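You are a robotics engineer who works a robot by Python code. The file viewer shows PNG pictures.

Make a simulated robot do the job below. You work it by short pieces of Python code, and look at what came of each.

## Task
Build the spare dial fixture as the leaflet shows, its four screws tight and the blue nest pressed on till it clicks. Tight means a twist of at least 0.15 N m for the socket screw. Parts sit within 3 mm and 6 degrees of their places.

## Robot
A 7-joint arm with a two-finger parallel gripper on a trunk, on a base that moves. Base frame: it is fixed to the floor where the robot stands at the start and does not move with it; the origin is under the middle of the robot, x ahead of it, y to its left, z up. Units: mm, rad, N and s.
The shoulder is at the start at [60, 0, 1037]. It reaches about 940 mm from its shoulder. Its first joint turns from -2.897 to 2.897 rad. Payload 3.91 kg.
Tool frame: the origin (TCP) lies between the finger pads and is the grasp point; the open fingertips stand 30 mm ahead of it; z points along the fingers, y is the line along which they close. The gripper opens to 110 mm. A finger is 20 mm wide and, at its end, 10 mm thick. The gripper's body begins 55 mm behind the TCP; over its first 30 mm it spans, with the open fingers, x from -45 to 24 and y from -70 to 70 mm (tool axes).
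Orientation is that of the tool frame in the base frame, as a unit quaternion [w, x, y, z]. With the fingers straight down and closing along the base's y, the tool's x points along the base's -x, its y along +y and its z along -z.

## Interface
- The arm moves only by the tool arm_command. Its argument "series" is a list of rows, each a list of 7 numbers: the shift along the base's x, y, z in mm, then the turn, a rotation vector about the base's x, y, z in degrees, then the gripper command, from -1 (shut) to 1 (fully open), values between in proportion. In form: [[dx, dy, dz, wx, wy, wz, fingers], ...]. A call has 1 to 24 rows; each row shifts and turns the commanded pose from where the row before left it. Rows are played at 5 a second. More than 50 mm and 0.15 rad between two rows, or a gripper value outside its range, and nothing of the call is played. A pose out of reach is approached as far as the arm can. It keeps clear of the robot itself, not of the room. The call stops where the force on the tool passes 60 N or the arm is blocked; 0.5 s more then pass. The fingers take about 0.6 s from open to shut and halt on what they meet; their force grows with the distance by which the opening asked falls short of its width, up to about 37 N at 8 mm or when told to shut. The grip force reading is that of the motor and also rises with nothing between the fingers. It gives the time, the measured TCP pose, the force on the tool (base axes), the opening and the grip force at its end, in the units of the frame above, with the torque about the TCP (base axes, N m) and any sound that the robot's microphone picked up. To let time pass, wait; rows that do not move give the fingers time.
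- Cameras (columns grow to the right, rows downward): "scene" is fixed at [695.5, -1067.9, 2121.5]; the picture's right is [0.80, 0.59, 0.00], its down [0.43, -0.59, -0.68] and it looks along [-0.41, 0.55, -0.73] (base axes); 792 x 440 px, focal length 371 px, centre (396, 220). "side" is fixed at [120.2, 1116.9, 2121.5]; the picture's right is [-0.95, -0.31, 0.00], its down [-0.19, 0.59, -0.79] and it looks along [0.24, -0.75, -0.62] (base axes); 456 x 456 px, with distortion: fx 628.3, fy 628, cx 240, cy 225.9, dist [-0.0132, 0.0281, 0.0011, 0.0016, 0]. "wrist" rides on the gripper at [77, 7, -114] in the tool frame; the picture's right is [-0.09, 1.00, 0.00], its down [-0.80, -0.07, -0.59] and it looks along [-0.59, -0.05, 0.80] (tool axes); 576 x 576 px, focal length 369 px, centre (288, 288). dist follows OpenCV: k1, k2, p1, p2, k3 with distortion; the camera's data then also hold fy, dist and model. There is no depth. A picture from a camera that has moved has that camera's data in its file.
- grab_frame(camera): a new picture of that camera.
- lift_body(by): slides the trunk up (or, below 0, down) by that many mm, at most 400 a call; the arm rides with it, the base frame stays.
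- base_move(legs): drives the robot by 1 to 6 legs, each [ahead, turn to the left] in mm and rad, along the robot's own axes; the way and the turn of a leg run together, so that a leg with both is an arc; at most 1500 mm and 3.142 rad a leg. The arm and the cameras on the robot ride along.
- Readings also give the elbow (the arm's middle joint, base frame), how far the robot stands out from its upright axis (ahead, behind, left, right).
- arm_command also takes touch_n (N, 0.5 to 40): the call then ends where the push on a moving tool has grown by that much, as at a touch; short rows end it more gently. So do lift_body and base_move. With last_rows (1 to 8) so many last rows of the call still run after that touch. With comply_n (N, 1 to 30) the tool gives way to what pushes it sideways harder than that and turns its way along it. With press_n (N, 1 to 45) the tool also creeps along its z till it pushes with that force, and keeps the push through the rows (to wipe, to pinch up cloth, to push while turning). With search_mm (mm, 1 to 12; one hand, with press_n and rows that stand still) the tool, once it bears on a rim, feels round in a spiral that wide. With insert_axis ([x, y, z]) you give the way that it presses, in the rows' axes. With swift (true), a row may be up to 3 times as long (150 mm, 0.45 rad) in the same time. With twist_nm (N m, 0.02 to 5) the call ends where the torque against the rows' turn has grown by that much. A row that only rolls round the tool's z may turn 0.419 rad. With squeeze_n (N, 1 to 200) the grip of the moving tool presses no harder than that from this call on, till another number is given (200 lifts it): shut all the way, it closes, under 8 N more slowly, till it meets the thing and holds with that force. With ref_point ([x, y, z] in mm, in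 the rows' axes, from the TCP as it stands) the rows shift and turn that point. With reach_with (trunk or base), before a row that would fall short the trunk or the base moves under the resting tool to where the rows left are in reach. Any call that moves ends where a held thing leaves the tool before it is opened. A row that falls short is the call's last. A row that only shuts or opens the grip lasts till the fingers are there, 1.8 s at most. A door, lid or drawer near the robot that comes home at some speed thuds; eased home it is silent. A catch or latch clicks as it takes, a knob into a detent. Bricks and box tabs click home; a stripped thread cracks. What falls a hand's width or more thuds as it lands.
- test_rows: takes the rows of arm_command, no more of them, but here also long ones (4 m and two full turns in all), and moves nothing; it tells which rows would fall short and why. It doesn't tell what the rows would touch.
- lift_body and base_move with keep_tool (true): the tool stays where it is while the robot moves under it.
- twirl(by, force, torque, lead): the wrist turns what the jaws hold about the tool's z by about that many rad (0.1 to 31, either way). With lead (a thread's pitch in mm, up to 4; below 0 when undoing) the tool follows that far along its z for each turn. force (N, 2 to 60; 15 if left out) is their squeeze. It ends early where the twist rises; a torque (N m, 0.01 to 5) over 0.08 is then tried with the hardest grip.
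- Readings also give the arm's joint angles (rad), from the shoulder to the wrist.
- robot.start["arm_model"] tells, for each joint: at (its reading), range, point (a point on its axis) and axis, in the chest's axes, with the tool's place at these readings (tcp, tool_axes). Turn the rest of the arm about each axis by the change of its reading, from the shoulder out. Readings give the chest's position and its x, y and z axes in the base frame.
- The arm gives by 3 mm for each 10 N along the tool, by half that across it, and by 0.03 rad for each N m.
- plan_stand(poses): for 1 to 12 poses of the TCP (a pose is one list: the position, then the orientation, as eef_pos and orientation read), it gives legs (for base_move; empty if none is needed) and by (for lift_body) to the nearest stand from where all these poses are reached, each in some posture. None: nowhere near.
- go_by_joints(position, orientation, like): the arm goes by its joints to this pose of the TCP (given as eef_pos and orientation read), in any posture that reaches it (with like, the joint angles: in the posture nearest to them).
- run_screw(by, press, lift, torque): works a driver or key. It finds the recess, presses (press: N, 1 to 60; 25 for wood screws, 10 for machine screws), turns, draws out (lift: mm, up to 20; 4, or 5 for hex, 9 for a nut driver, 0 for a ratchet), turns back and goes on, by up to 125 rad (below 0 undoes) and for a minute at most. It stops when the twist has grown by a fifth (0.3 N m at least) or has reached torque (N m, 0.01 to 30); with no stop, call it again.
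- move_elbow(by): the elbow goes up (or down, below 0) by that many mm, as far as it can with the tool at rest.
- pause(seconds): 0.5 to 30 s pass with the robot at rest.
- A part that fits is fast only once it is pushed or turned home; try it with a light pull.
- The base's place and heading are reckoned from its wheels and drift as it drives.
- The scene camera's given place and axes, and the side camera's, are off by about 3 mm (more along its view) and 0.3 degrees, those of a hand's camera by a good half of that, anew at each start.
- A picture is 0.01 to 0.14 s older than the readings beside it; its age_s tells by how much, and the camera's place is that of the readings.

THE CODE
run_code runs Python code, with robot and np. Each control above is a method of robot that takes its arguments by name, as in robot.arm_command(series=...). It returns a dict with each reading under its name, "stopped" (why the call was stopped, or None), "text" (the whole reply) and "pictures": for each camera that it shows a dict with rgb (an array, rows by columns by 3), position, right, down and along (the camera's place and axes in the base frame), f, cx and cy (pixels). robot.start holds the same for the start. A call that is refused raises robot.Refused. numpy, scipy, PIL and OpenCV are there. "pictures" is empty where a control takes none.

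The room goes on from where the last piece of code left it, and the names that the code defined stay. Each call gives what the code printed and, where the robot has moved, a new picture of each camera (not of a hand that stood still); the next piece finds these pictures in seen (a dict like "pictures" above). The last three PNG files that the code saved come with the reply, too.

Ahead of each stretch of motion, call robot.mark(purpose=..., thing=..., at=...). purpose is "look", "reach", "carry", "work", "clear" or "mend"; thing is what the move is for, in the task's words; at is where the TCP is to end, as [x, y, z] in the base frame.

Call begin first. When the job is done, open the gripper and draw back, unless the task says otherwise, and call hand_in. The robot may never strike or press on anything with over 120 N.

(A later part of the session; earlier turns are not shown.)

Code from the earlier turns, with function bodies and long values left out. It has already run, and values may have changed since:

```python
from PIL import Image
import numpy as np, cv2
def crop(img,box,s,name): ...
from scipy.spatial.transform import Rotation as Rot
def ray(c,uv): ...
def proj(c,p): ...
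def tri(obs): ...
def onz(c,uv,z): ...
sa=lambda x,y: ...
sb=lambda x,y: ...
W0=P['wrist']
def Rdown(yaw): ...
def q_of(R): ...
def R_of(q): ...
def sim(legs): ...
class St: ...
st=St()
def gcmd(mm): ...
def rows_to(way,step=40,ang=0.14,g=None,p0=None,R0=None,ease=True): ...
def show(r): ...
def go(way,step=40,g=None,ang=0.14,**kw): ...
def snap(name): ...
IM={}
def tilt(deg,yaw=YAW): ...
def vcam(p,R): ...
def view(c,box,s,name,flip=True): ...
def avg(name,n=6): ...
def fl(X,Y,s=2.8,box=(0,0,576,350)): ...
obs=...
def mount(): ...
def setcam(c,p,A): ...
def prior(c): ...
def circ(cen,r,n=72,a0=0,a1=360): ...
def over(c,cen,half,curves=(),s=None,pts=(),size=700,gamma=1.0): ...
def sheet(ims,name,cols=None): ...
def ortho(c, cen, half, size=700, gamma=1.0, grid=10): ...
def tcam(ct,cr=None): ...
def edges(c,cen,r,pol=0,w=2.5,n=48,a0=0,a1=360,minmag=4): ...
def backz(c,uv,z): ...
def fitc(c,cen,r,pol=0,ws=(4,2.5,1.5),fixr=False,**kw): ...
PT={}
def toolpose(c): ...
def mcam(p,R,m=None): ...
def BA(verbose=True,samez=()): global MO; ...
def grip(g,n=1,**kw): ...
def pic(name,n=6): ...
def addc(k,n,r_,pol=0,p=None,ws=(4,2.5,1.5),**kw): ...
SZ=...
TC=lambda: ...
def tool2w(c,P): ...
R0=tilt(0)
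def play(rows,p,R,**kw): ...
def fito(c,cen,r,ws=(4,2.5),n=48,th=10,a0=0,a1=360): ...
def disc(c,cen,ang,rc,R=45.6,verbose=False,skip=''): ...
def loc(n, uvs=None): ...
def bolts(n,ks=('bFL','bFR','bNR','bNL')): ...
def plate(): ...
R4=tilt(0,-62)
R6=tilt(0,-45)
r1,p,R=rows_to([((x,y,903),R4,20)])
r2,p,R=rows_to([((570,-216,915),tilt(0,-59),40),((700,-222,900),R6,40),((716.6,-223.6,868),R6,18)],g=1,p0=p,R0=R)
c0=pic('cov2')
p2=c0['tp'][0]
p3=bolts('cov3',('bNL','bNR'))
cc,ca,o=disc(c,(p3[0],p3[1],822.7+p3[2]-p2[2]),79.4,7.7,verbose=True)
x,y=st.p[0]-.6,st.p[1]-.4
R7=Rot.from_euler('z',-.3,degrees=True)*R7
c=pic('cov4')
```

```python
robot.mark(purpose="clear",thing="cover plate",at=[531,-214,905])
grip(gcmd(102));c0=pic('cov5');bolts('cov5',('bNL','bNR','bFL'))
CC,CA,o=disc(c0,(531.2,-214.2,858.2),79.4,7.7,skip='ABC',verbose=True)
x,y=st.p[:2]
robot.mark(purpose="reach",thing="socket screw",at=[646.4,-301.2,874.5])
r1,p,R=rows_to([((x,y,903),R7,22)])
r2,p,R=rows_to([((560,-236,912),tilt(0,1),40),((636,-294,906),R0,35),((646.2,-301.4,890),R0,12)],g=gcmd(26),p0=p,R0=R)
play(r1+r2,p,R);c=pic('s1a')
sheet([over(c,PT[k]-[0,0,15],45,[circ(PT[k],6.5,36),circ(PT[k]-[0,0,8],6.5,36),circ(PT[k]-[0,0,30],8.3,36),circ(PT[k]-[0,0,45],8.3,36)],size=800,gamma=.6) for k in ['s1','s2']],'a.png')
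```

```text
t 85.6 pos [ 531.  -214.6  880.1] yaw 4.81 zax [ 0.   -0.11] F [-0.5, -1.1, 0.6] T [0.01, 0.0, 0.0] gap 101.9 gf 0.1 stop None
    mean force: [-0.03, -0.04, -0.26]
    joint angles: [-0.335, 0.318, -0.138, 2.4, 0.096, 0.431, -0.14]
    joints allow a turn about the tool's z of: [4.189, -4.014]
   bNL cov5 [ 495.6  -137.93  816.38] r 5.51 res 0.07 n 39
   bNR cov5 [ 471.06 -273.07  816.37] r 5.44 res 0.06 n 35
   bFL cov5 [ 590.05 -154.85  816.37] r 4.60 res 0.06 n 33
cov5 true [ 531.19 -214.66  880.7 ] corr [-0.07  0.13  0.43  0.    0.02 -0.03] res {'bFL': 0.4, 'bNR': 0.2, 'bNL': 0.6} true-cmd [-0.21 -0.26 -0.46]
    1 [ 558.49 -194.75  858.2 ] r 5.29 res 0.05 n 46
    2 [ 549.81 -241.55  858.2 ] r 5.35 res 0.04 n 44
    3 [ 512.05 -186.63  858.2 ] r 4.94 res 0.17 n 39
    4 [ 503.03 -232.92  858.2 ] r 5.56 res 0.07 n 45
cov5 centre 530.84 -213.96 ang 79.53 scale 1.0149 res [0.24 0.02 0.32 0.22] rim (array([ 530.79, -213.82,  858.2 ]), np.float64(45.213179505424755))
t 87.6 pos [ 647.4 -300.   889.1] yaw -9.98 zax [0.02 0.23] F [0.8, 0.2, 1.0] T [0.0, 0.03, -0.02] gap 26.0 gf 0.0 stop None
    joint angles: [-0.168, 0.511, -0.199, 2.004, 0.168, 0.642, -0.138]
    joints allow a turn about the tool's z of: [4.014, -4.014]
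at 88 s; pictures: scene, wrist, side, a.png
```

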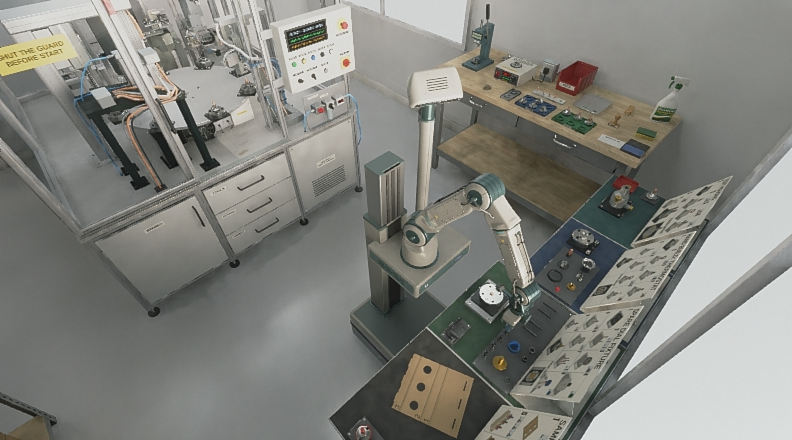

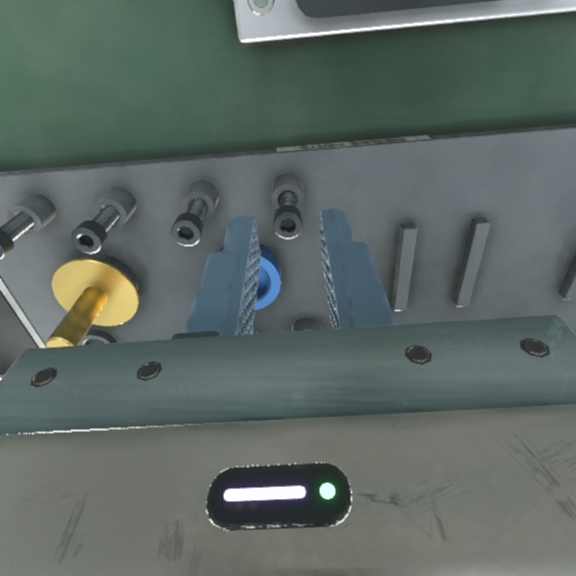

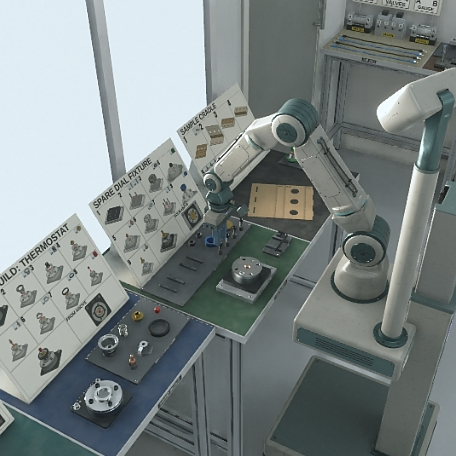

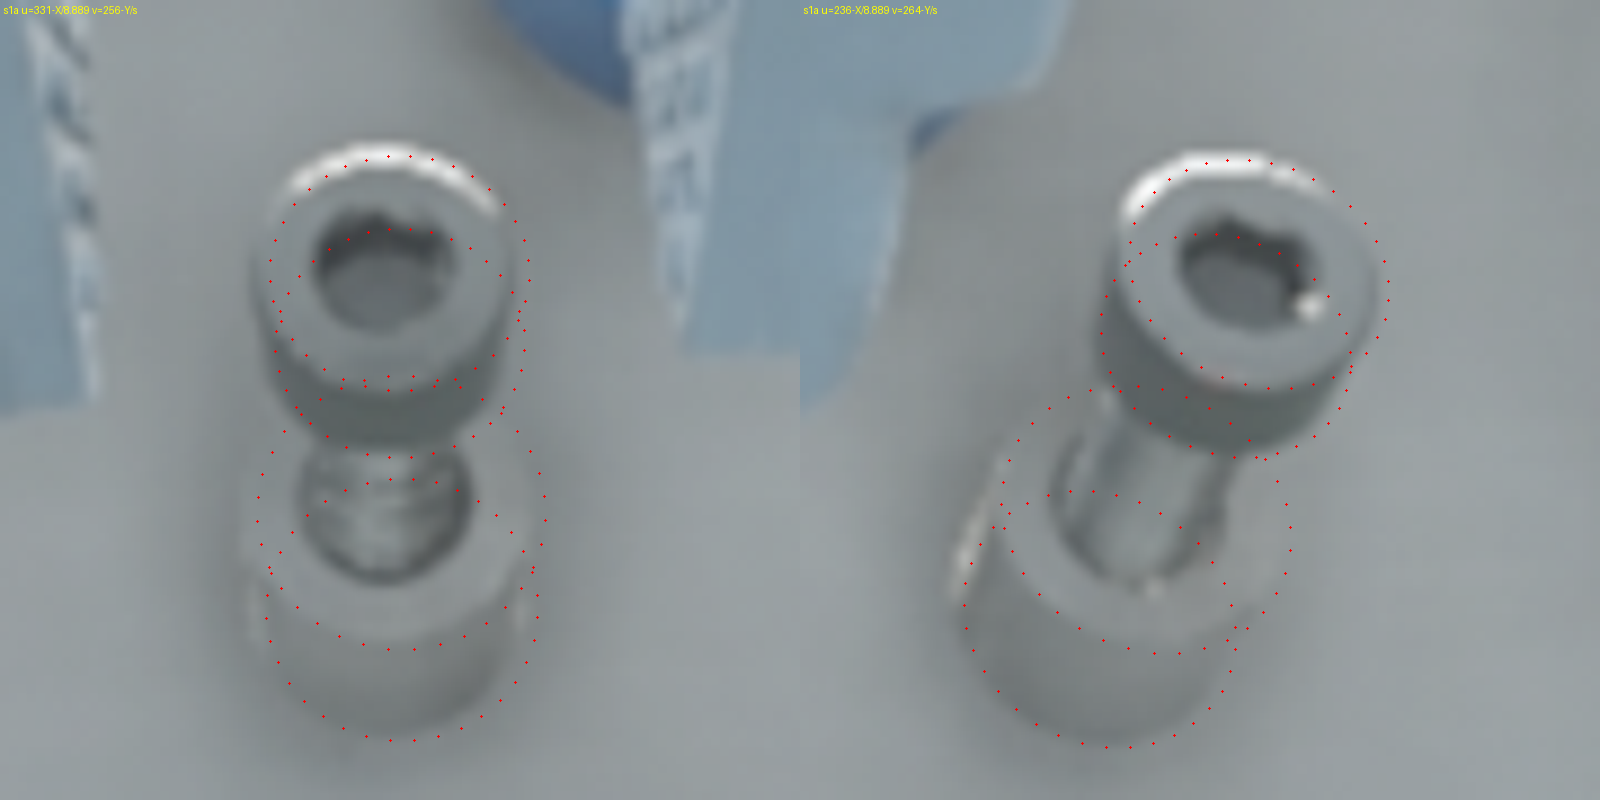

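```python
addc('goldD','s1a',25,-1)
p=loc('s1a',{'s1':(287.8,225.6),'s2':(185.7,233.3)})
s1=onz(IM['s1a'],(287.8,225.6),851);print(s1)
tgt=st.p+np.array([s1[0],s1[1],874.3])-p-[.3,0,0];print(tgt)
go([(tgt,R0,8)])
grip(-1);c0=pic('s1b')
HP={k:np.array([531.0,-214.1,858.2])+33.3*np.array([np.cos(np.radians(79.5+a)),np.sin(np.radians(79.5+a)),0]) for k,a in {'FL':-45,'FR':-135,'NL':45,'NR':135}.items()};print(HP)
h=HP['FL']
robot.mark(purpose="carry",thing="socket screw",at=[h[0],h[1],896])
go([(tgt+[0,0,20],R0,10),(tgt+[-12,14,62],R0,24),((h[0]+12,h[1]-14,944),R0,30),((h[0],h[1],933),R0,11)])
c=pic('s1c');p=bolts('s1c',('bFL','bFR','bNL'))
CC,CA,o=disc(c,(531.0,-214.1,858.2),79.5,7.7,skip='ABC1',verbose=True)
sheet([over(c0,(289,215),55,size=800,gamma=.6),over(c,(289,215),55,[tool2w(c,circ([0,0,23.3],6.5,36)),tool2w(c,circ([0,0,68],4,24)),circ(h,5.4,36)],size=800,gamma=.7)],'a.png')
```

```text
goldD s1a [ 675.14 -427.48  822.77] r 24.82 res 0.14 n 43
s1a true [ 646.43 -300.78  888.57] corr [-0.15 -0.69 -0.11  0.    0.01 -0.03] res {'s1': 0.2, 's2': 0.3, 'goldD': 0.4} true-cmd [ 0.23  0.62 -1.43]
[ 646.42 -301.15  851.  ]
[ 645.89 -301.77  875.73]
t 88.4 pos [ 646.9 -299.7  874. ] yaw -9.98 zax [0.02 0.23] F [1.2, -0.4, 0.1] T [-0.01, -0.02, 0.02] gap 26.0 gf 0.0 stop None
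    joint angles: [-0.159, 0.539, -0.19, 2.011, 0.176, 0.607, -0.147]
    joints allow a turn about the tool's z of: [4.014, -4.014]
t 89.0 pos [ 645.1 -300.3  876.1] yaw -9.98 zax [0.02 0.23] F [-0.4, 0.0, 1.3] T [-0.02, -0.04, 0.0] gap 11.6 gf 36.9 stop None
    mean force: [0.13, -0.02, 0.45]
    joint angles: [-0.159, 0.538, -0.19, 2.011, 0.175, 0.609, -0.147]
    joints allow a turn about the tool's z of: [4.014, -4.014]
{'FL': array([ 558.44, -195.24,  858.2 ]), 'FR': array([ 549.86, -241.54,  858.2 ]), 'NL': array([ 512.14, -186.66,  858.2 ]), 'NR': array([ 503.56, -232.96,  858.2 ])}
t 91.5 pos [ 558.8 -195.6  933.6] yaw -9.98 zax [0.13 0.22] F [0.6, -0.2, 0.1] T [0.02, 0.01, 0.0] gap 11.6 gf 36.5 stop None
    joint angles: [-0.419, 0.237, -0.178, 2.281, 0.077, 0.628, 0.185]
    joints allow a turn about the tool's z of: [3.84, -4.363]
   bFL s1c [ 591.07 -154.58  816.37] r 4.64 res 0.05 n 36
   bFR s1c [ 566.19 -290.62  816.37] r 4.59 res 0.07 n 30
   bNL s1c [ 496.27 -137.52  816.38] r 5.53 res 0.04 n 41
s1c true [ 557.68 -195.3   933.18] corr [-0.48  0.07 -0.48 -0.    0.02 -0.03] res {'bFR': 0.2, 'bFL': 0.4, 'bNL': 0.3} true-cmd [-0.76 -0.06  0.18]
    2 [ 549.6  -241.49  858.2 ] r 5.22 res 0.06 n 39
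    3 [ 511.98 -186.54  858.2 ] r 5.11 res 0.27 n 44
    4 [ 502.83 -233.07  858.2 ] r 5.44 res 0.11 n 37
s1c centre 530.67 -214.08 ang 79.37 scale 1.0132 res [0.19 0.19 0.27] rim (array([ 530.58, -213.8 ,  858.2 ]), np.float64(45.188312633901255))
at 91 s; pictures: scene, wrist, side, a.png
```

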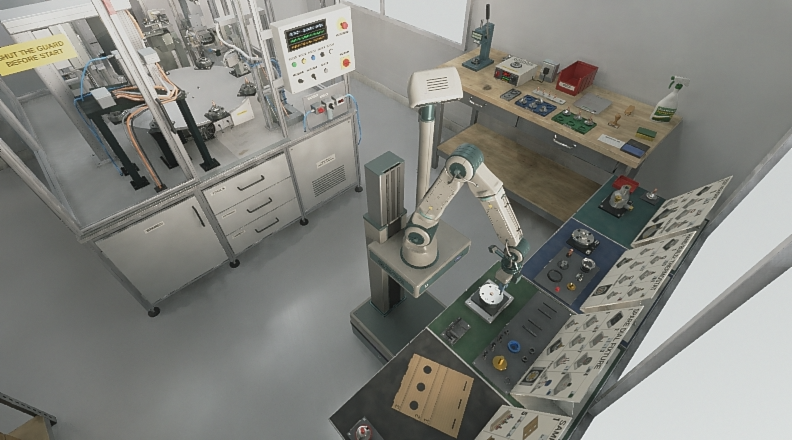

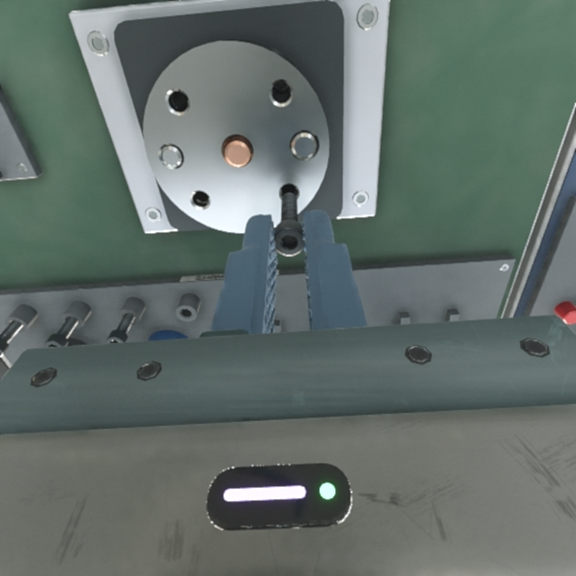

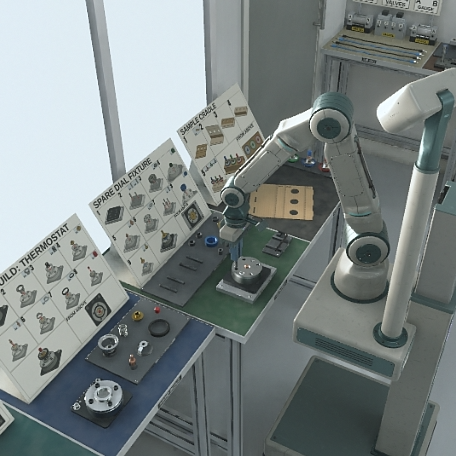

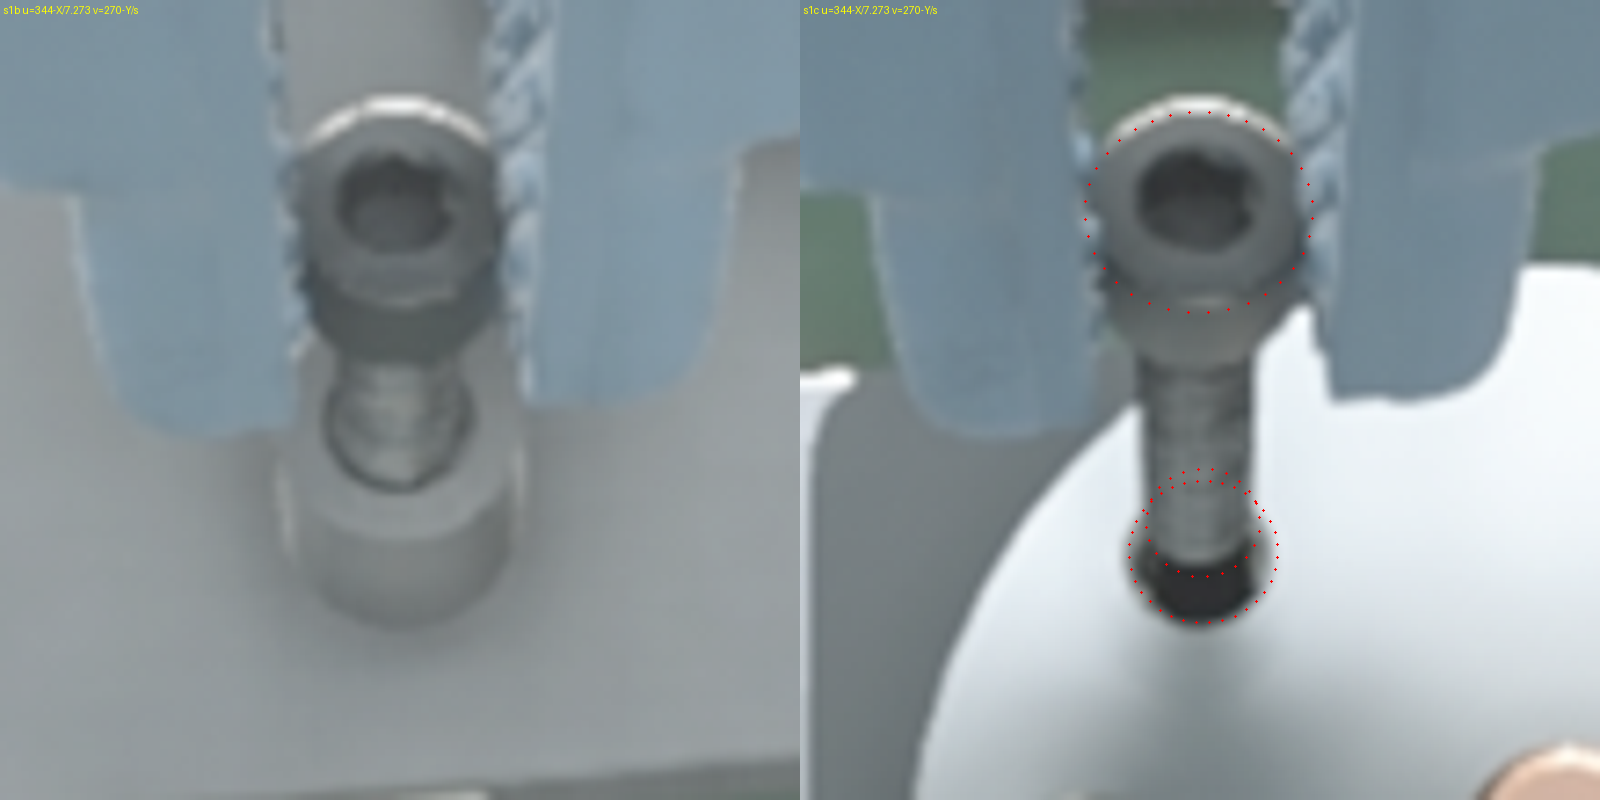

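```python
x,y=st.p[0]-.35,st.p[1]+.15
r=go([((x,y,922),R0,2),((x,y,901),R0,4),((x,y,889),R0,1.2)],touch_n=5)
c=pic('s1d');p=bolts('s1d',('bFL','bFR','bNL'));sheet([over(c,(289,215),55,size=800,gamma=.7)],'a.png')
```

```text
t 95.6 pos [ 557.9 -193.4  896. ] yaw -9.98 zax [0.12 0.1 ] F [0.4, -0.1, -0.8] T [-0.01, -0.01, -0.01] gap 11.4 gf 36.8 stop stopped in row 18: the force on the tool changed by as much as was asked; the commanded pose now lies on the row's line, as far along as the tool got
    joint angles: [-0.4, 0.326, -0.159, 2.307, 0.108, 0.513, 0.157]
    joints allow a turn about the tool's z of: [3.84, -4.363]
    stopped in row 18: the force on the tool changed by as much as was asked; the commanded pose now lies on the row's line, as far along as the tool got
   bFL s1d [ 590.18 -154.45  816.37] r 4.62 res 0.05 n 37
   bFR s1d [ 565.34 -290.57  816.37] r 4.59 res 0.05 n 34
   bNL s1d [ 495.42 -137.29  816.38] r 5.49 res 0.04 n 34
s1d true [ 557.79 -194.8   895.13] corr [ 0.35 -0.08 -0.55 -0.   -0.   -0.02] res {'bFR': 0.1, 'bFL': 0.3, 'bNL': 0.3} true-cmd [-0.3   0.29 -0.83]
at 96 s; pictures: scene, wrist, side, a.png
```

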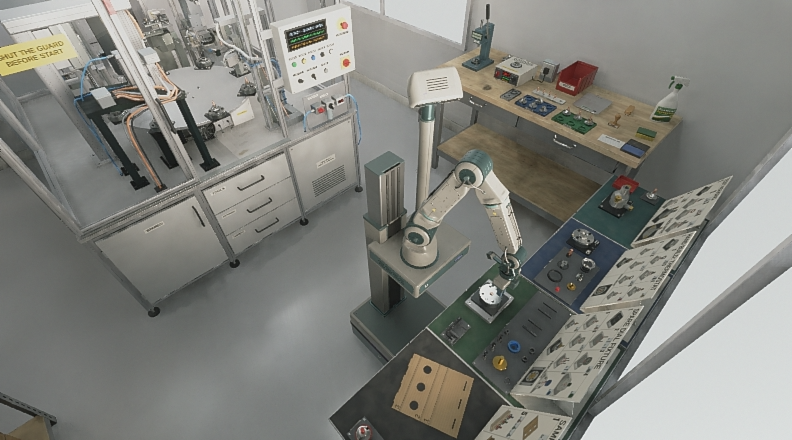

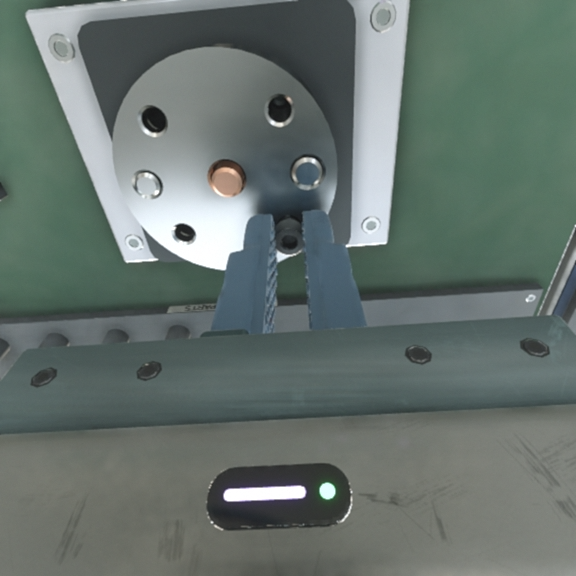

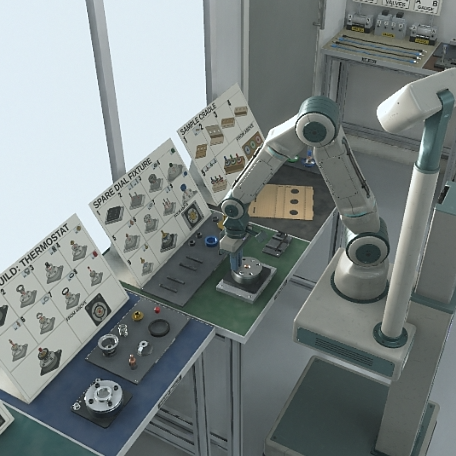

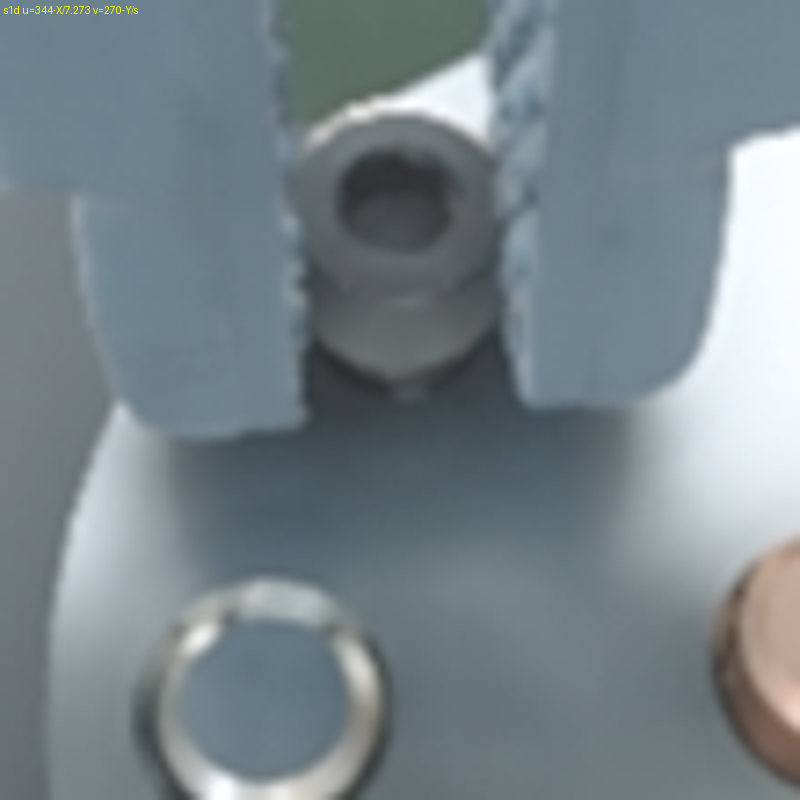

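```python
def sync(r):
    st.r=r;st.p=np.array(r['eef_pos'],float);Rm=R_of(r['orientation']).as_matrix();st.R=tilt(0,np.degrees(np.arctan2(-Rm[1,0],-Rm[0,0])));st.g=gcmd(r['finger_gap']);show(r)
robot.mark(purpose="work",thing="socket screw",at=[x,y,890])
r=robot.twirl(by=12.6,force=15,torque=0.25,lead=1.25);sync(r)
c=pic('s1e');sheet([over(c,(289,215),55,[circ(HP['FL']+[-.2,.2,13.3-2.5],6.5,36)],size=800,gamma=.7)],'a.png')
```

```text
t 120.4 pos [ 558.8 -194.1  894.2] yaw 167.37 zax [0.28 0.43] F [-0.1, -0.1, 0.4] T [-0.03, -0.02, -0.02] gap 19.8 gf 0.0 stop None
    mean force: [0.08, 0.27, -1.18]
    joint angles: [-1.018, 0.473, -0.883, 2.311, 0.668, 0.621, 2.815]
    fingers rolled: 12.601
    strokes: 5
at 120 s; pictures: scene, wrist, side, a.png
```

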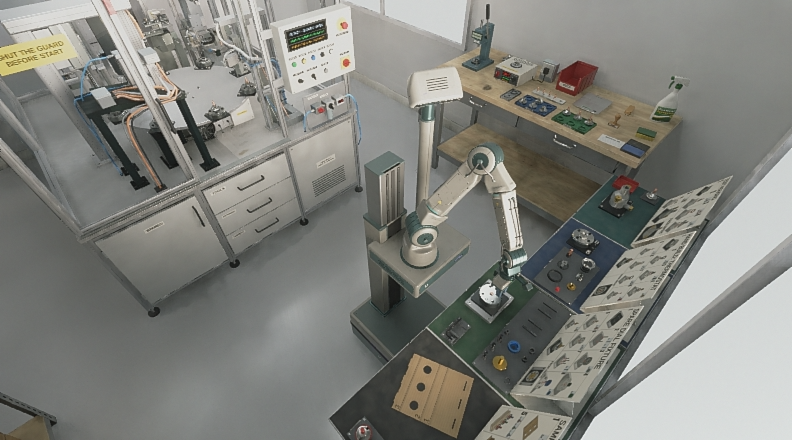

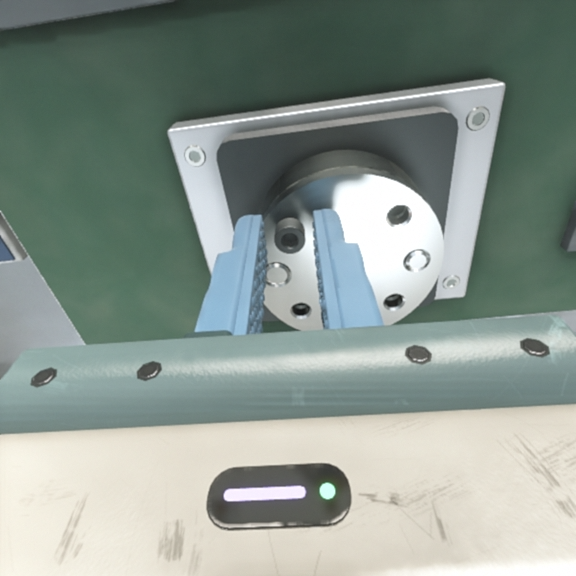

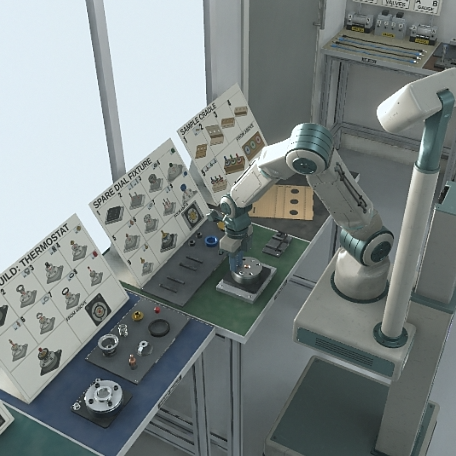

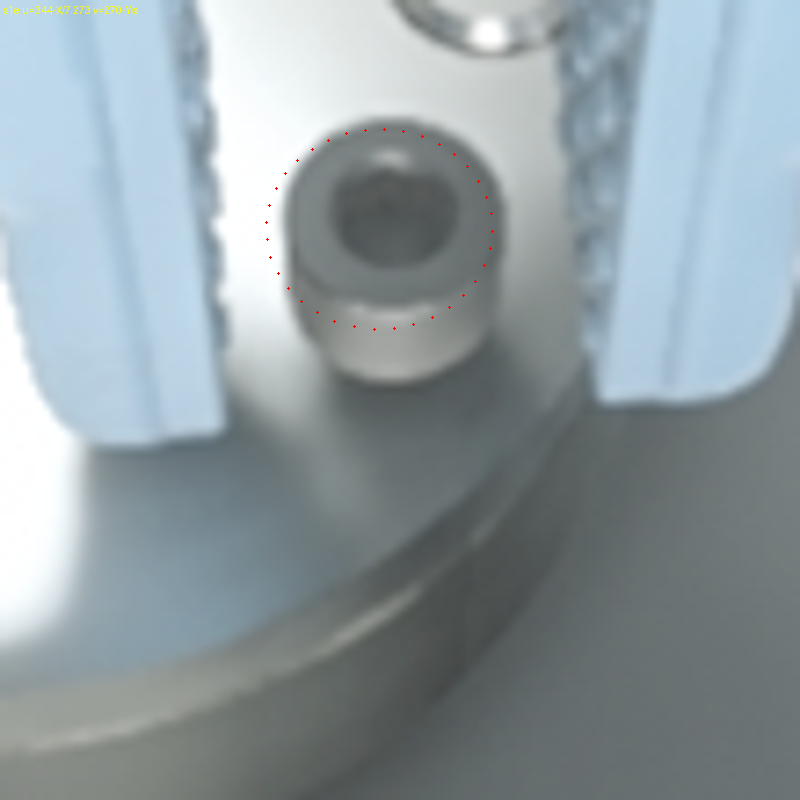

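```python
c=IM['s1e']
obs['bFL']['s1e']=(195.5,156.5);obs['bFR']['s1e']=(478.5,119);obs['bNR']['s1e']=(451.5,282.5)
loc('s1e');bolts('s1e',('bFL','bFR','bNR'))
for n,sk in {'s1e':'ABC1','s1d':'ABC1','s1c':'ABC1','cov5':'ABC'}.items():
    _,_,o=disc(IM[n],(530.8,-214.0,858.2),79.5,7.7,skip=sk,verbose=n=='s1e')
    for k,v in o.items(): obs.setdefault('top'+k,{})[n]=proj(IM[n],v[1])
SZ.append(['top1','top2','top3','top4'])
BA(verbose=('top','b','s','t','h'),samez=SZ)
for n,sk in {'s1e':'ABC1','s1d':'ABC1','s1c':'ABC1','cov5':'ABC'}.items():
    disc(IM[n],(530.8,-214.0,PT['top2'][2]),79.5,7.7,skip=sk)
for z in [868,869,870,871,872]: print(z,onz(IM['s1e'],(344-395/7.273,270-212/7.273),z),onz(IM['s1d'],(344-397/7.273,270-201/7.273),z))
```

```text
s1e true [ 558.26 -194.35  893.98] corr [-0.25 -0.17 -0.37 -0.    0.01 -0.  ] res {'bFR': 0.2, 'bFL': 0.2, 'bNR': 0.1} true-cmd [-0.54 -0.25 -0.22]
   bFL s1e [ 590.1  -154.17  816.37] r 4.66 res 0.04 n 45
   bFR s1e [ 565.48 -290.15  816.37] r 5.58 res 0.05 n 48
   bNR s1e [ 471.18 -272.88  816.37] r 5.69 res 0.08 n 39
s1e true [ 558.16 -194.59  893.98] corr [-0.35 -0.42 -0.37 -0.01  0.02 -0.02] res {'bFR': 0.1, 'bFL': 0.3, 'bNR': 0.1} true-cmd [-0.64 -0.49 -0.22]
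    2 [ 549.64 -241.1   858.2 ] r 4.52 res 0.11 n 48
    3 [ 511.81 -186.03  858.2 ] r 4.36 res 0.17 n 48
    4 [ 501.83 -232.57  858.2 ] r 5.37 res 0.05 n 43
s1e centre 530.38 -213.59 ang 79.19 scale 1.0212 res [0.48 0.48 0.68] rim (array([ 529.74, -213.52,  858.2 ]), np.float64(45.349920158882895))
s1d centre 530.73 -213.95 ang 79.21 scale 1.0141 res [0.17 0.17 0.24] rim (array([ 530.58, -213.74,  858.2 ]), np.float64(45.199845895564486))
s1c centre 530.32 -213.95 ang 79.52 scale 1.0038 res [0.45 0.45 0.64] rim (array([ 530.58, -213.8 ,  858.2 ]), np.float64(45.18839634396298))
cov5 centre 530.76 -213.82 ang 79.51 scale 1.0199 res [0.01 0.02 0.03 0.03] rim (array([ 530.79, -213.82,  858.2 ]), np.float64(45.21398839316543))
cop1 [ 722.53 -463.19  872.2 ] [ 0.11  0.3   0.09  0.   -0.   -0.01]
cop2 [ 723.63 -462.27  854.39] [-0.28 -0.26  0.04 -0.    0.    0.01]
cop3 [ 531.91 -213.13  903.4 ] [-0.07  0.13 -0.09  0.01 -0.   -0.02]
cop4 [ 531.64 -214.09  882.39] [-0.51  0.07  0.35  0.    0.01 -0.02]
cov1 [ 716.34 -223.44  867.65] [-0.27  0.36 -0.39 -0.    0.    0.01]
cov3 [ 532.28 -213.69  898.7 ] [ 0.32  0.31  0.2   0.01 -0.01 -0.02]
cov4 [ 531.64 -213.87  880.77] [ 0.03 -0.03 -0.25  0.   -0.01 -0.04]
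cov5 [ 531.32 -214.67  880.6 ] [ 0.06  0.12  0.33  0.02  0.02 -0.01]
hou1 [ 726.15 -125.22  930.82] [ 0.52 -0.12  0.06  0.02 -0.   -0.03]
hou2 [ 737.65 -119.94  885.87] [ 0.08  0.88 -0.1  -0.02 -0.03  0.02]
hou3 [ 736.18 -118.36  846.36] [ 0.12 -0.47 -0.25 -0.   -0.01  0.02]
hou4 [ 530.87 -213.87  902.75] [-0.09 -0.21 -0.18 -0.01  0.01  0.04]
hou5 [ 531.21 -214.35  858.52] [ 0.1   0.01 -0.37  0.   -0.01  0.02]
hou6 [ 530.94 -214.74  899.45] [-0.69 -0.    0.5   0.01  0.    0.  ]
leafL [ 722.96 -214.89 1047.74] [-0.09 -0.04  0.12 -0.01  0.01 -0.01]
pinA1 [ 749.62 -315.28  890.83] [-0.02 -0.58 -0.4  -0.01  0.   -0.01]
pinA2 [ 749.05 -315.29  857.41] [ 0.21 -0.66  0.24 -0.02  0.01  0.07]
pinA4 [ 536.71 -181.11  865.92] [-0.19 -0.07  0.09 -0.01 -0.   -0.  ]
pinA5 [ 536.28 -182.28  904.44] [ 0.03 -0.02  0.03 -0.   -0.01  0.02]
pinB1 [ 741.43 -359.45  890.96] [ 0.36  0.26 -0.01  0.04 -0.02 -0.01]
pinB2 [ 742.15 -359.08  858.27] [-0.09  0.26  0.86  0.02  0.01  0.03]
pinB3 [ 524.02 -246.9   890.51] [-0.19 -0.06  0.18  0.01 -0.01  0.  ]
plate1 [ 558.51 -225.01  948.95] [ 0.25 -0.22  0.01  0.02 -0.02  0.  ]
plate2 [ 537.5  -181.68  898.6 ] [ 0.13  0.07 -0.22 -0.    0.02  0.01]
s1a [ 646.47 -300.65  888.73] [-0.11 -0.56  0.05 -0.    0.01 -0.02]
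s1c [ 557.75 -195.17  933.46] [-0.41  0.21 -0.2  -0.01  0.02 -0.02]
s1d [ 557.78 -194.73  895.36] [ 0.34 -0.01 -0.32 -0.01 -0.01 -0.  ]
s1e [ 558.28 -194.73  894.04] [-0.22 -0.56 -0.31  0.01 -0.   -0.01]
spr1 [ 732.68 -410.24  861.65] [-0.31  0.12  0.    0.02  0.01 -0.09]
spr3 [ 531.96 -214.75  895.31] [ 0.44 -0.01  0.02 -0.   -0.01  0.02]
tray1 [ 726.75 -260.47  999.  ] [ 0.48 -0.27 -0.13 -0.01 -0.02  0.04]
tray2 [ 739.22 -326.07  938.34] [-0.19  0.5   0.04  0.01  0.    0.01]
way1 [ 558.45 -430.61 1068.84] [0.14 0.54 0.02 0.01 0.   0.02]
mount [-2.07 -1.52  2.83 -0.22  0.02 -0.08] +- [0.26 0.16 0.57 0.04 0.06 0.04] finger [ 9.5   0.83 29.73] cost 164.04769404644145 366
bolt [ 737.   -498.42  807.46] [0.38 0.48 0.77] [0.3, 0.5, 0.3]
s1 [ 646.54 -301.11  850.93] [0.25 0.22 0.68] [0.2, 1.1, 0.2]
s2 [ 638.32 -346.51  850.95] [0.24 0.23 0.68] [0.1, 0.4, 0.6, 0.2]
s3 [ 630.08 -391.84  850.98] [0.26 0.28 0.68] [0.3, 0.2, 0.4]
blue [ 691.06 -339.45  821.34] [0.2  0.17 0.69] [0.2, 0.2, 0.1, 0.0, 0.1, 0.1, 0.2, 0.2]
hA [ 536.58 -181.45  826.83] [0.27 0.22 0.77] [0.2, 0.2]
hB [ 525.09 -246.33  826.83] [0.24 0.25 0.77] [0.1, 0.3, 1.0, 0.4]
tFR [ 549.96 -241.41  826.81] [0.28 0.24 0.77] [0.2, 0.6, 0.5, 0.1]
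tNR [ 503.43 -232.59  826.83] [0.2  0.21 0.77] [0.2, 0.5, 0.4, 1.1, 0.5]
tNL [ 511.78 -186.36  826.81] [0.21 0.17 0.77] [0.2, 0.7, 1.0, 0.8, 0.2]
bFR [ 565.57 -290.41  816.3 ] [0.2  0.2  0.66] [0.4, 0.2, 0.1, 0.6, 0.7, 0.2, 0.0, 0.3]
bFL [ 590.17 -154.6   816.32] [0.22 0.18 0.67] [0.1, 0.3, 0.3, 1.1, 1.4, 0.1, 0.1, 0.2, 0.2, 0.6, 0.3, 0.2]
bNR [ 471.13 -273.17  816.29] [0.18 0.21 0.67] [0.2, 0.8, 0.3, 0.1, 0.3, 0.1, 0.3, 0.2, 0.2, 0.2, 0.5, 0.1, 0.3, 0.4, 0.2]
bolt2 [ 602.62 -473.32  807.46] [0.41 0.46 0.77] [0.4, 0.4]
s4 [ 622.21 -436.87  850.96] [0.36 0.37 0.68] [0.1, 0.1]
houA [ 708.08 -101.67  838.01] [0.35 0.33 0.81] [0.1, 1.3, 0.9]
tFL [ 558.74 -195.09  826.82] [0.31 0.19 0.77] [0.2, 1.1, 0.3]
bNL [ 495.87 -137.38  816.3 ] [0.18 0.19 0.67] [0.6, 0.5, 0.2, 0.4, 0.4, 0.2, 0.4, 0.3, 0.3, 0.6, 0.1, 0.3]
hou3 [ 703.76 -127.08  837.99] [0.3  0.25 0.8 ] [0.3, 0.1, 1.1, 0.7]
houB [ 764.76 -135.91  838.01] [0.4  0.25 0.81] [0.4, 0.1, 0.3]
hou1 [728.29 -86.3  838.  ] [0.36 0.35 0.81] [0.2, 0.7, 0.7]
hou2 [ 769.07 -110.79  838.  ] [0.43 0.3  0.81] [0.5, 0.2, 0.2]
hou4 [ 744.28 -151.47  838.  ] [0.36 0.23 0.81] [0.4, 0.4, 0.2]
houC [ 736.34 -118.77  838.  ] [0.35 0.27 0.81] [0.4, 0.3, 0.1]
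bolt3 [678.53 -54.35 807.47] [0.28 0.36 0.77] [0.3, 0.4, 0.2, 0.1]
bolt4 [813.01 -78.44 807.45] [0.5  0.37 0.77] [0.3, 0.2, 0.6]
top2 [ 549.68 -241.29  858.36] [0.22 0.19 0.65] [0.5, 0.3, 1.4, 0.4]
top3 [ 512.   -186.26  858.39] [0.2  0.17 0.65] [0.2, 0.2, 0.4, 0.9]
top4 [ 502.86 -232.86  858.46] [0.2  0.19 0.66] [1.0, 0.2, 0.7, 0.4]
s1e centre 530.97 -213.71 ang 79.54 scale 1.0117 res [0.02 0.02 0.03] rim (array([ 530.  , -213.66,  858.36]), np.float64(45.29748549529975))
s1d centre 530.74 -213.90 ang 79.24 scale 1.0140 res [0.17 0.17 0.24] rim (array([ 530.59, -213.69,  858.36]), np.float64(45.19254409165248))
s1c centre 530.75 -214.02 ang 79.41 scale 1.0153 res [0.26 0.26 0.37] rim (array([ 530.68, -213.7 ,  858.36]), np.float64(45.19943205686454))
cov5 centre 530.71 -213.83 ang 79.53 scale 1.0173 res [0.01 0.02 0.02 0.03] rim (array([ 530.74, -213.82,  858.36]), np.float64(45.10129236422437))
868 [ 557.03 -194.35  868.  ] [ 560.6  -195.28  868.  ]
869 [ 557.56 -194.52  869.  ] [ 560.06 -195.14  869.  ]
870 [ 558.09 -194.68  870.  ] [ 559.51 -195.01  870.  ]
871 [ 558.62 -194.85  871.  ] [ 558.96 -194.87  871.  ]
872 [ 559.14 -195.02  872.  ] [ 558.41 -194.74  872.  ]
at 120 s; pictures: none, as the robot has not moved
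```

```python
r=robot.twirl(by=28,force=15,torque=0.25,lead=1.25);sync(r)
c=pic('s1f');sheet([over(c,(289,215),55,[circ([558.3,-195,866.5],6.5,36)],size=800,gamma=.7)],'a.png')
```

```text
t 170.7 pos [ 558.2 -194.1  890.4] yaw -149.26 zax [0.27 0.31] F [-0.7, 0.5, 0.4] T [0.01, -0.03, -0.05] gap 19.8 gf 0.0 stop it turns too hard, or the strokes slip, at about 0.19 N m
    mean force: [-0.22, -0.37, 0.38]
    joint angles: [-0.895, 0.429, -0.731, 2.313, 0.559, 0.565, 2.161]
    fingers rolled: 17.872
    strokes: 9
    stopped: it turns too hard, or the strokes slip, at about 0.19 N m
at 171 s; pictures: scene, wrist, side, a.png
```

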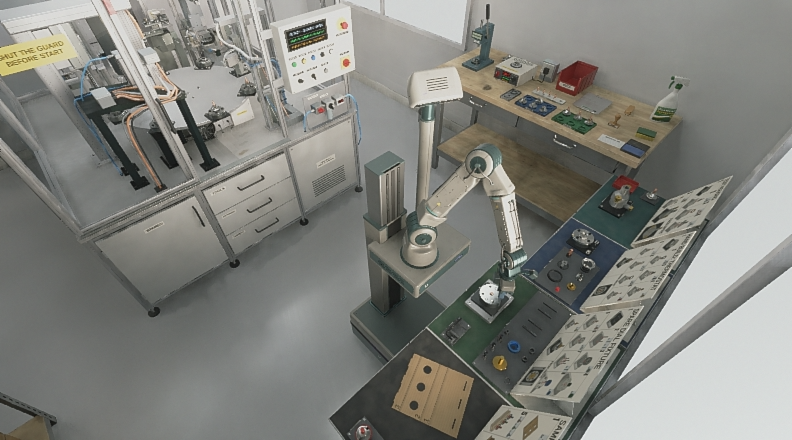

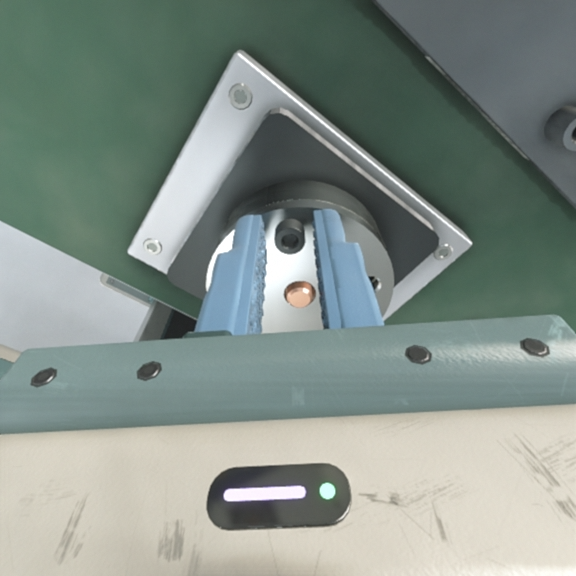

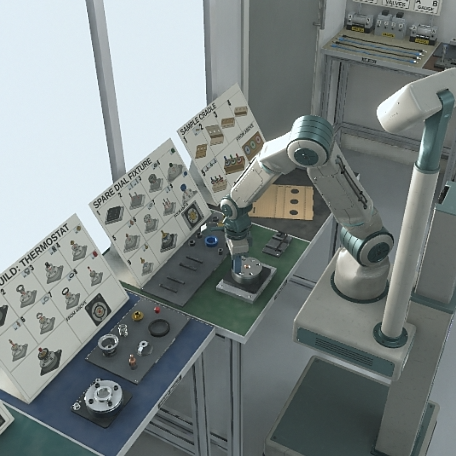

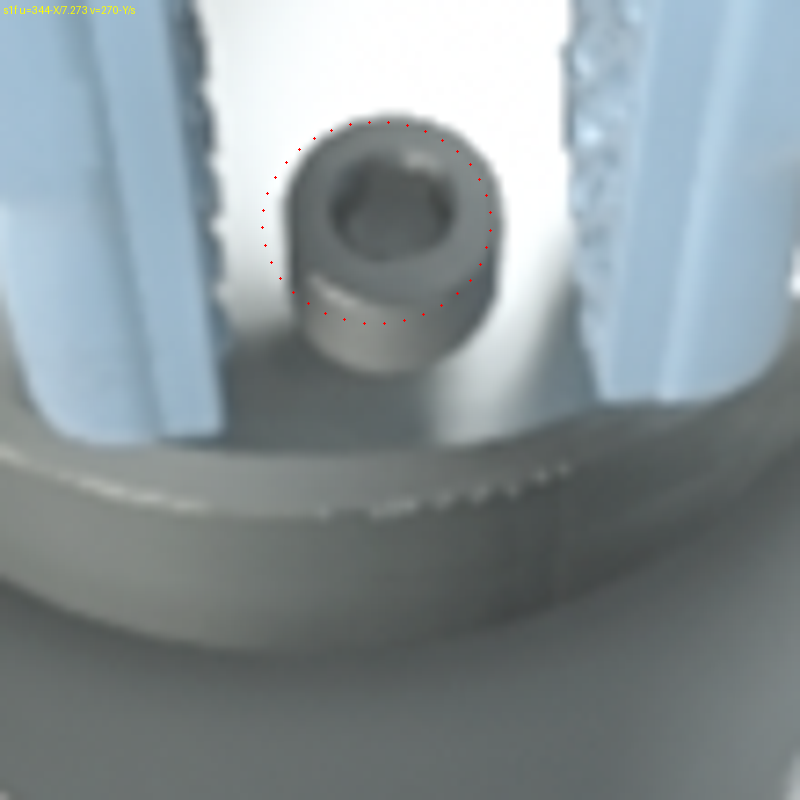

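```python
grip(-1,squeeze_n=200)
ca=pic('s1g')
T=[]
r=go([(st.p,Rot.from_euler('z',-12,degrees=True)*st.R)],ang=0.053);T.append(r['torque'][2])
for i in range(3):
    r=robot.arm_command(series=[[0,0,0,0,0,0,-1]]);T.append(r['torque'][2])
print(T,r['t'],r['text'])
cb=pic('s1h')
sheet([over(ca,(289,235),30,size=700,gamma=.6),over(cb,(289,235),30,size=700,gamma=.6)],'a.png')
```

```text
t 171.3 pos [ 558.3 -194.3  890.4] yaw -149.26 zax [0.27 0.31] F [0.3, -0.8, -0.1] T [0.08, 0.01, 0.03] gap 11.8 gf 37.3 stop None
    mean force: [0.14, -0.02, 0.13]
    joint angles: [-0.894, 0.429, -0.731, 2.313, 0.559, 0.567, 2.161]
    joints allow a turn about the tool's z of: [1.396, -6.283]
t 172.5 pos [ 558.5 -194.2  890.4] yaw -161.11 zax [0.28 0.4 ] F [-0.2, -0.8, -0.4] T [0.0, 0.0, 0.14] gap 12.2 gf 37.4 stop None
    joint angles: [-0.937, 0.447, -0.782, 2.313, 0.599, 0.581, 2.328]
    joints allow a turn about the tool's z of: [1.222, -6.283]
[0.14, 0.09, 0.06, 0.03] 173.4 t: 173.4
eef_pos: [558.5, -194.2, 890.5]
orientation: [-0.002, 0.987, 0.162, 0.003]
force: [0.6, -0.2, 0.0]
mean force: [0.22, -0.71, 0.51]
torque: [-0.01, 0.06, 0.03]
finger_gap: 12.2
gripper_force: 37.2
joint angles: [-0.937, 0.447, -0.784, 2.313, 0.6, 0.581, 2.33]
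elbow: [354.6, -115.8, 1367.3]
joints allow a turn about the tool's z of: [1.222, -6.283]
trunk travel left (down, up): [-484.0, 126.0]
robot x, y, heading: [139.5, -219.7, -0.174]
stands out: [506.0, 255.0, 258.0, 258.0]
chest position: [139.8, -215.1, 1038.6]
chest axes: [[0.9852, -0.1715, 0.0], [0.1715, 0.9852, -0.0001], [0.0001, 0.0001, 1.0]]
at 173 s; pictures: scene, wrist, side, a.png
```

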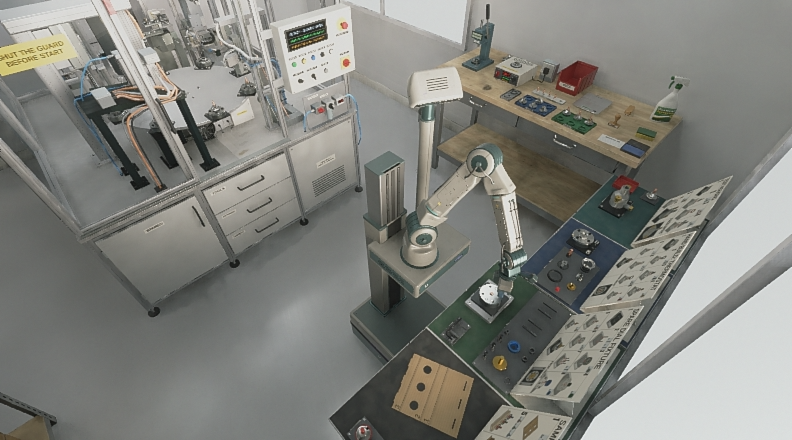

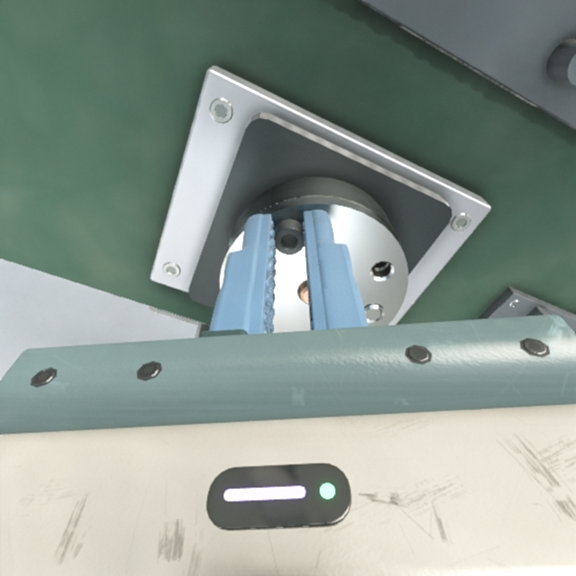

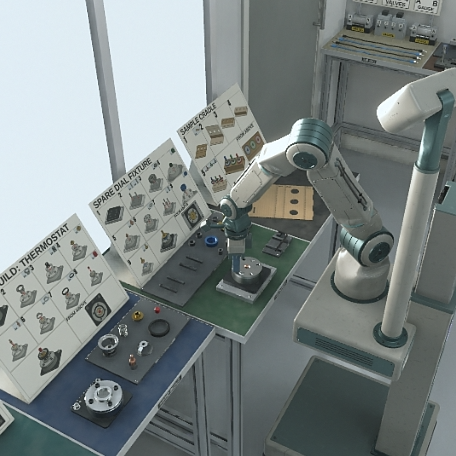

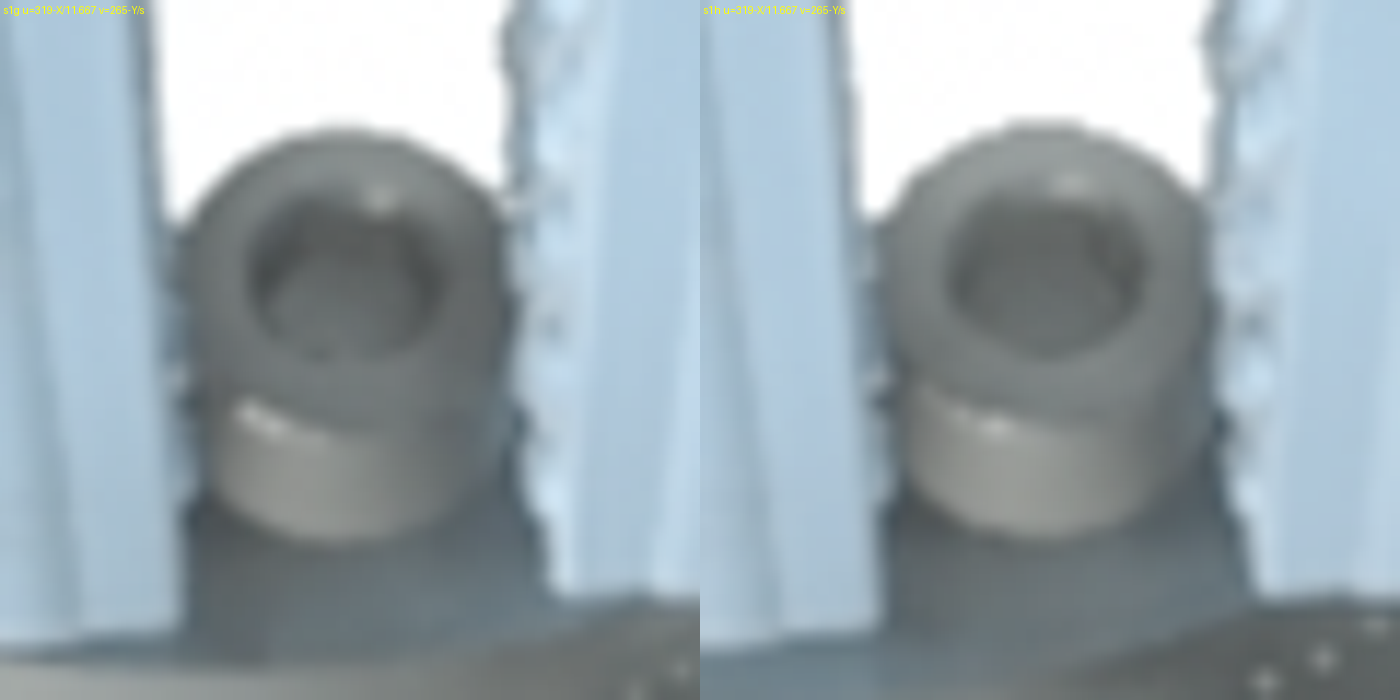

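```python
def favg(cam,n=8):
    fs=[robot.grab_frame(camera=cam)['pictures'][cam] for i in range(n)]
    c=dict(fs[0]);c['rgb']=np.mean([f['rgb'].astype(float) for f in fs],0).round().astype(np.uint8);c['name']=cam;return c
Sa=favg('scene');Da=favg('side')
kp=np.array([490,-395,820.])
def up(c,uv,h,size=700,gamma=.7):
    x0,y0=int(uv[0]-h),int(uv[1]-h);return Image.fromarray((255*(c['rgb']/255.)**gamma).astype(np.uint8)).crop((x0,y0,x0+2*h,y0+2*h)).resize((size,size),Image.LANCZOS)
sheet([up(Sa,proj(Sa,kp),22),up(Da,proj(Da,kp),22)],'a.png')
sheet([over(IM['hou4'],(60,280),65,size=700,gamma=.6),over(IM['hou6'],(60,280),65,size=700,gamma=.6)],'b.png')
W0['name']='start'
sheet([over(W0,(305,325),50,size=700,gamma=.6),over(IM['cop3'],(160,325),50,size=700,gamma=.6)],'c.png')
```

```text
at 173 s; pictures: a.png, b.png, c.png
```

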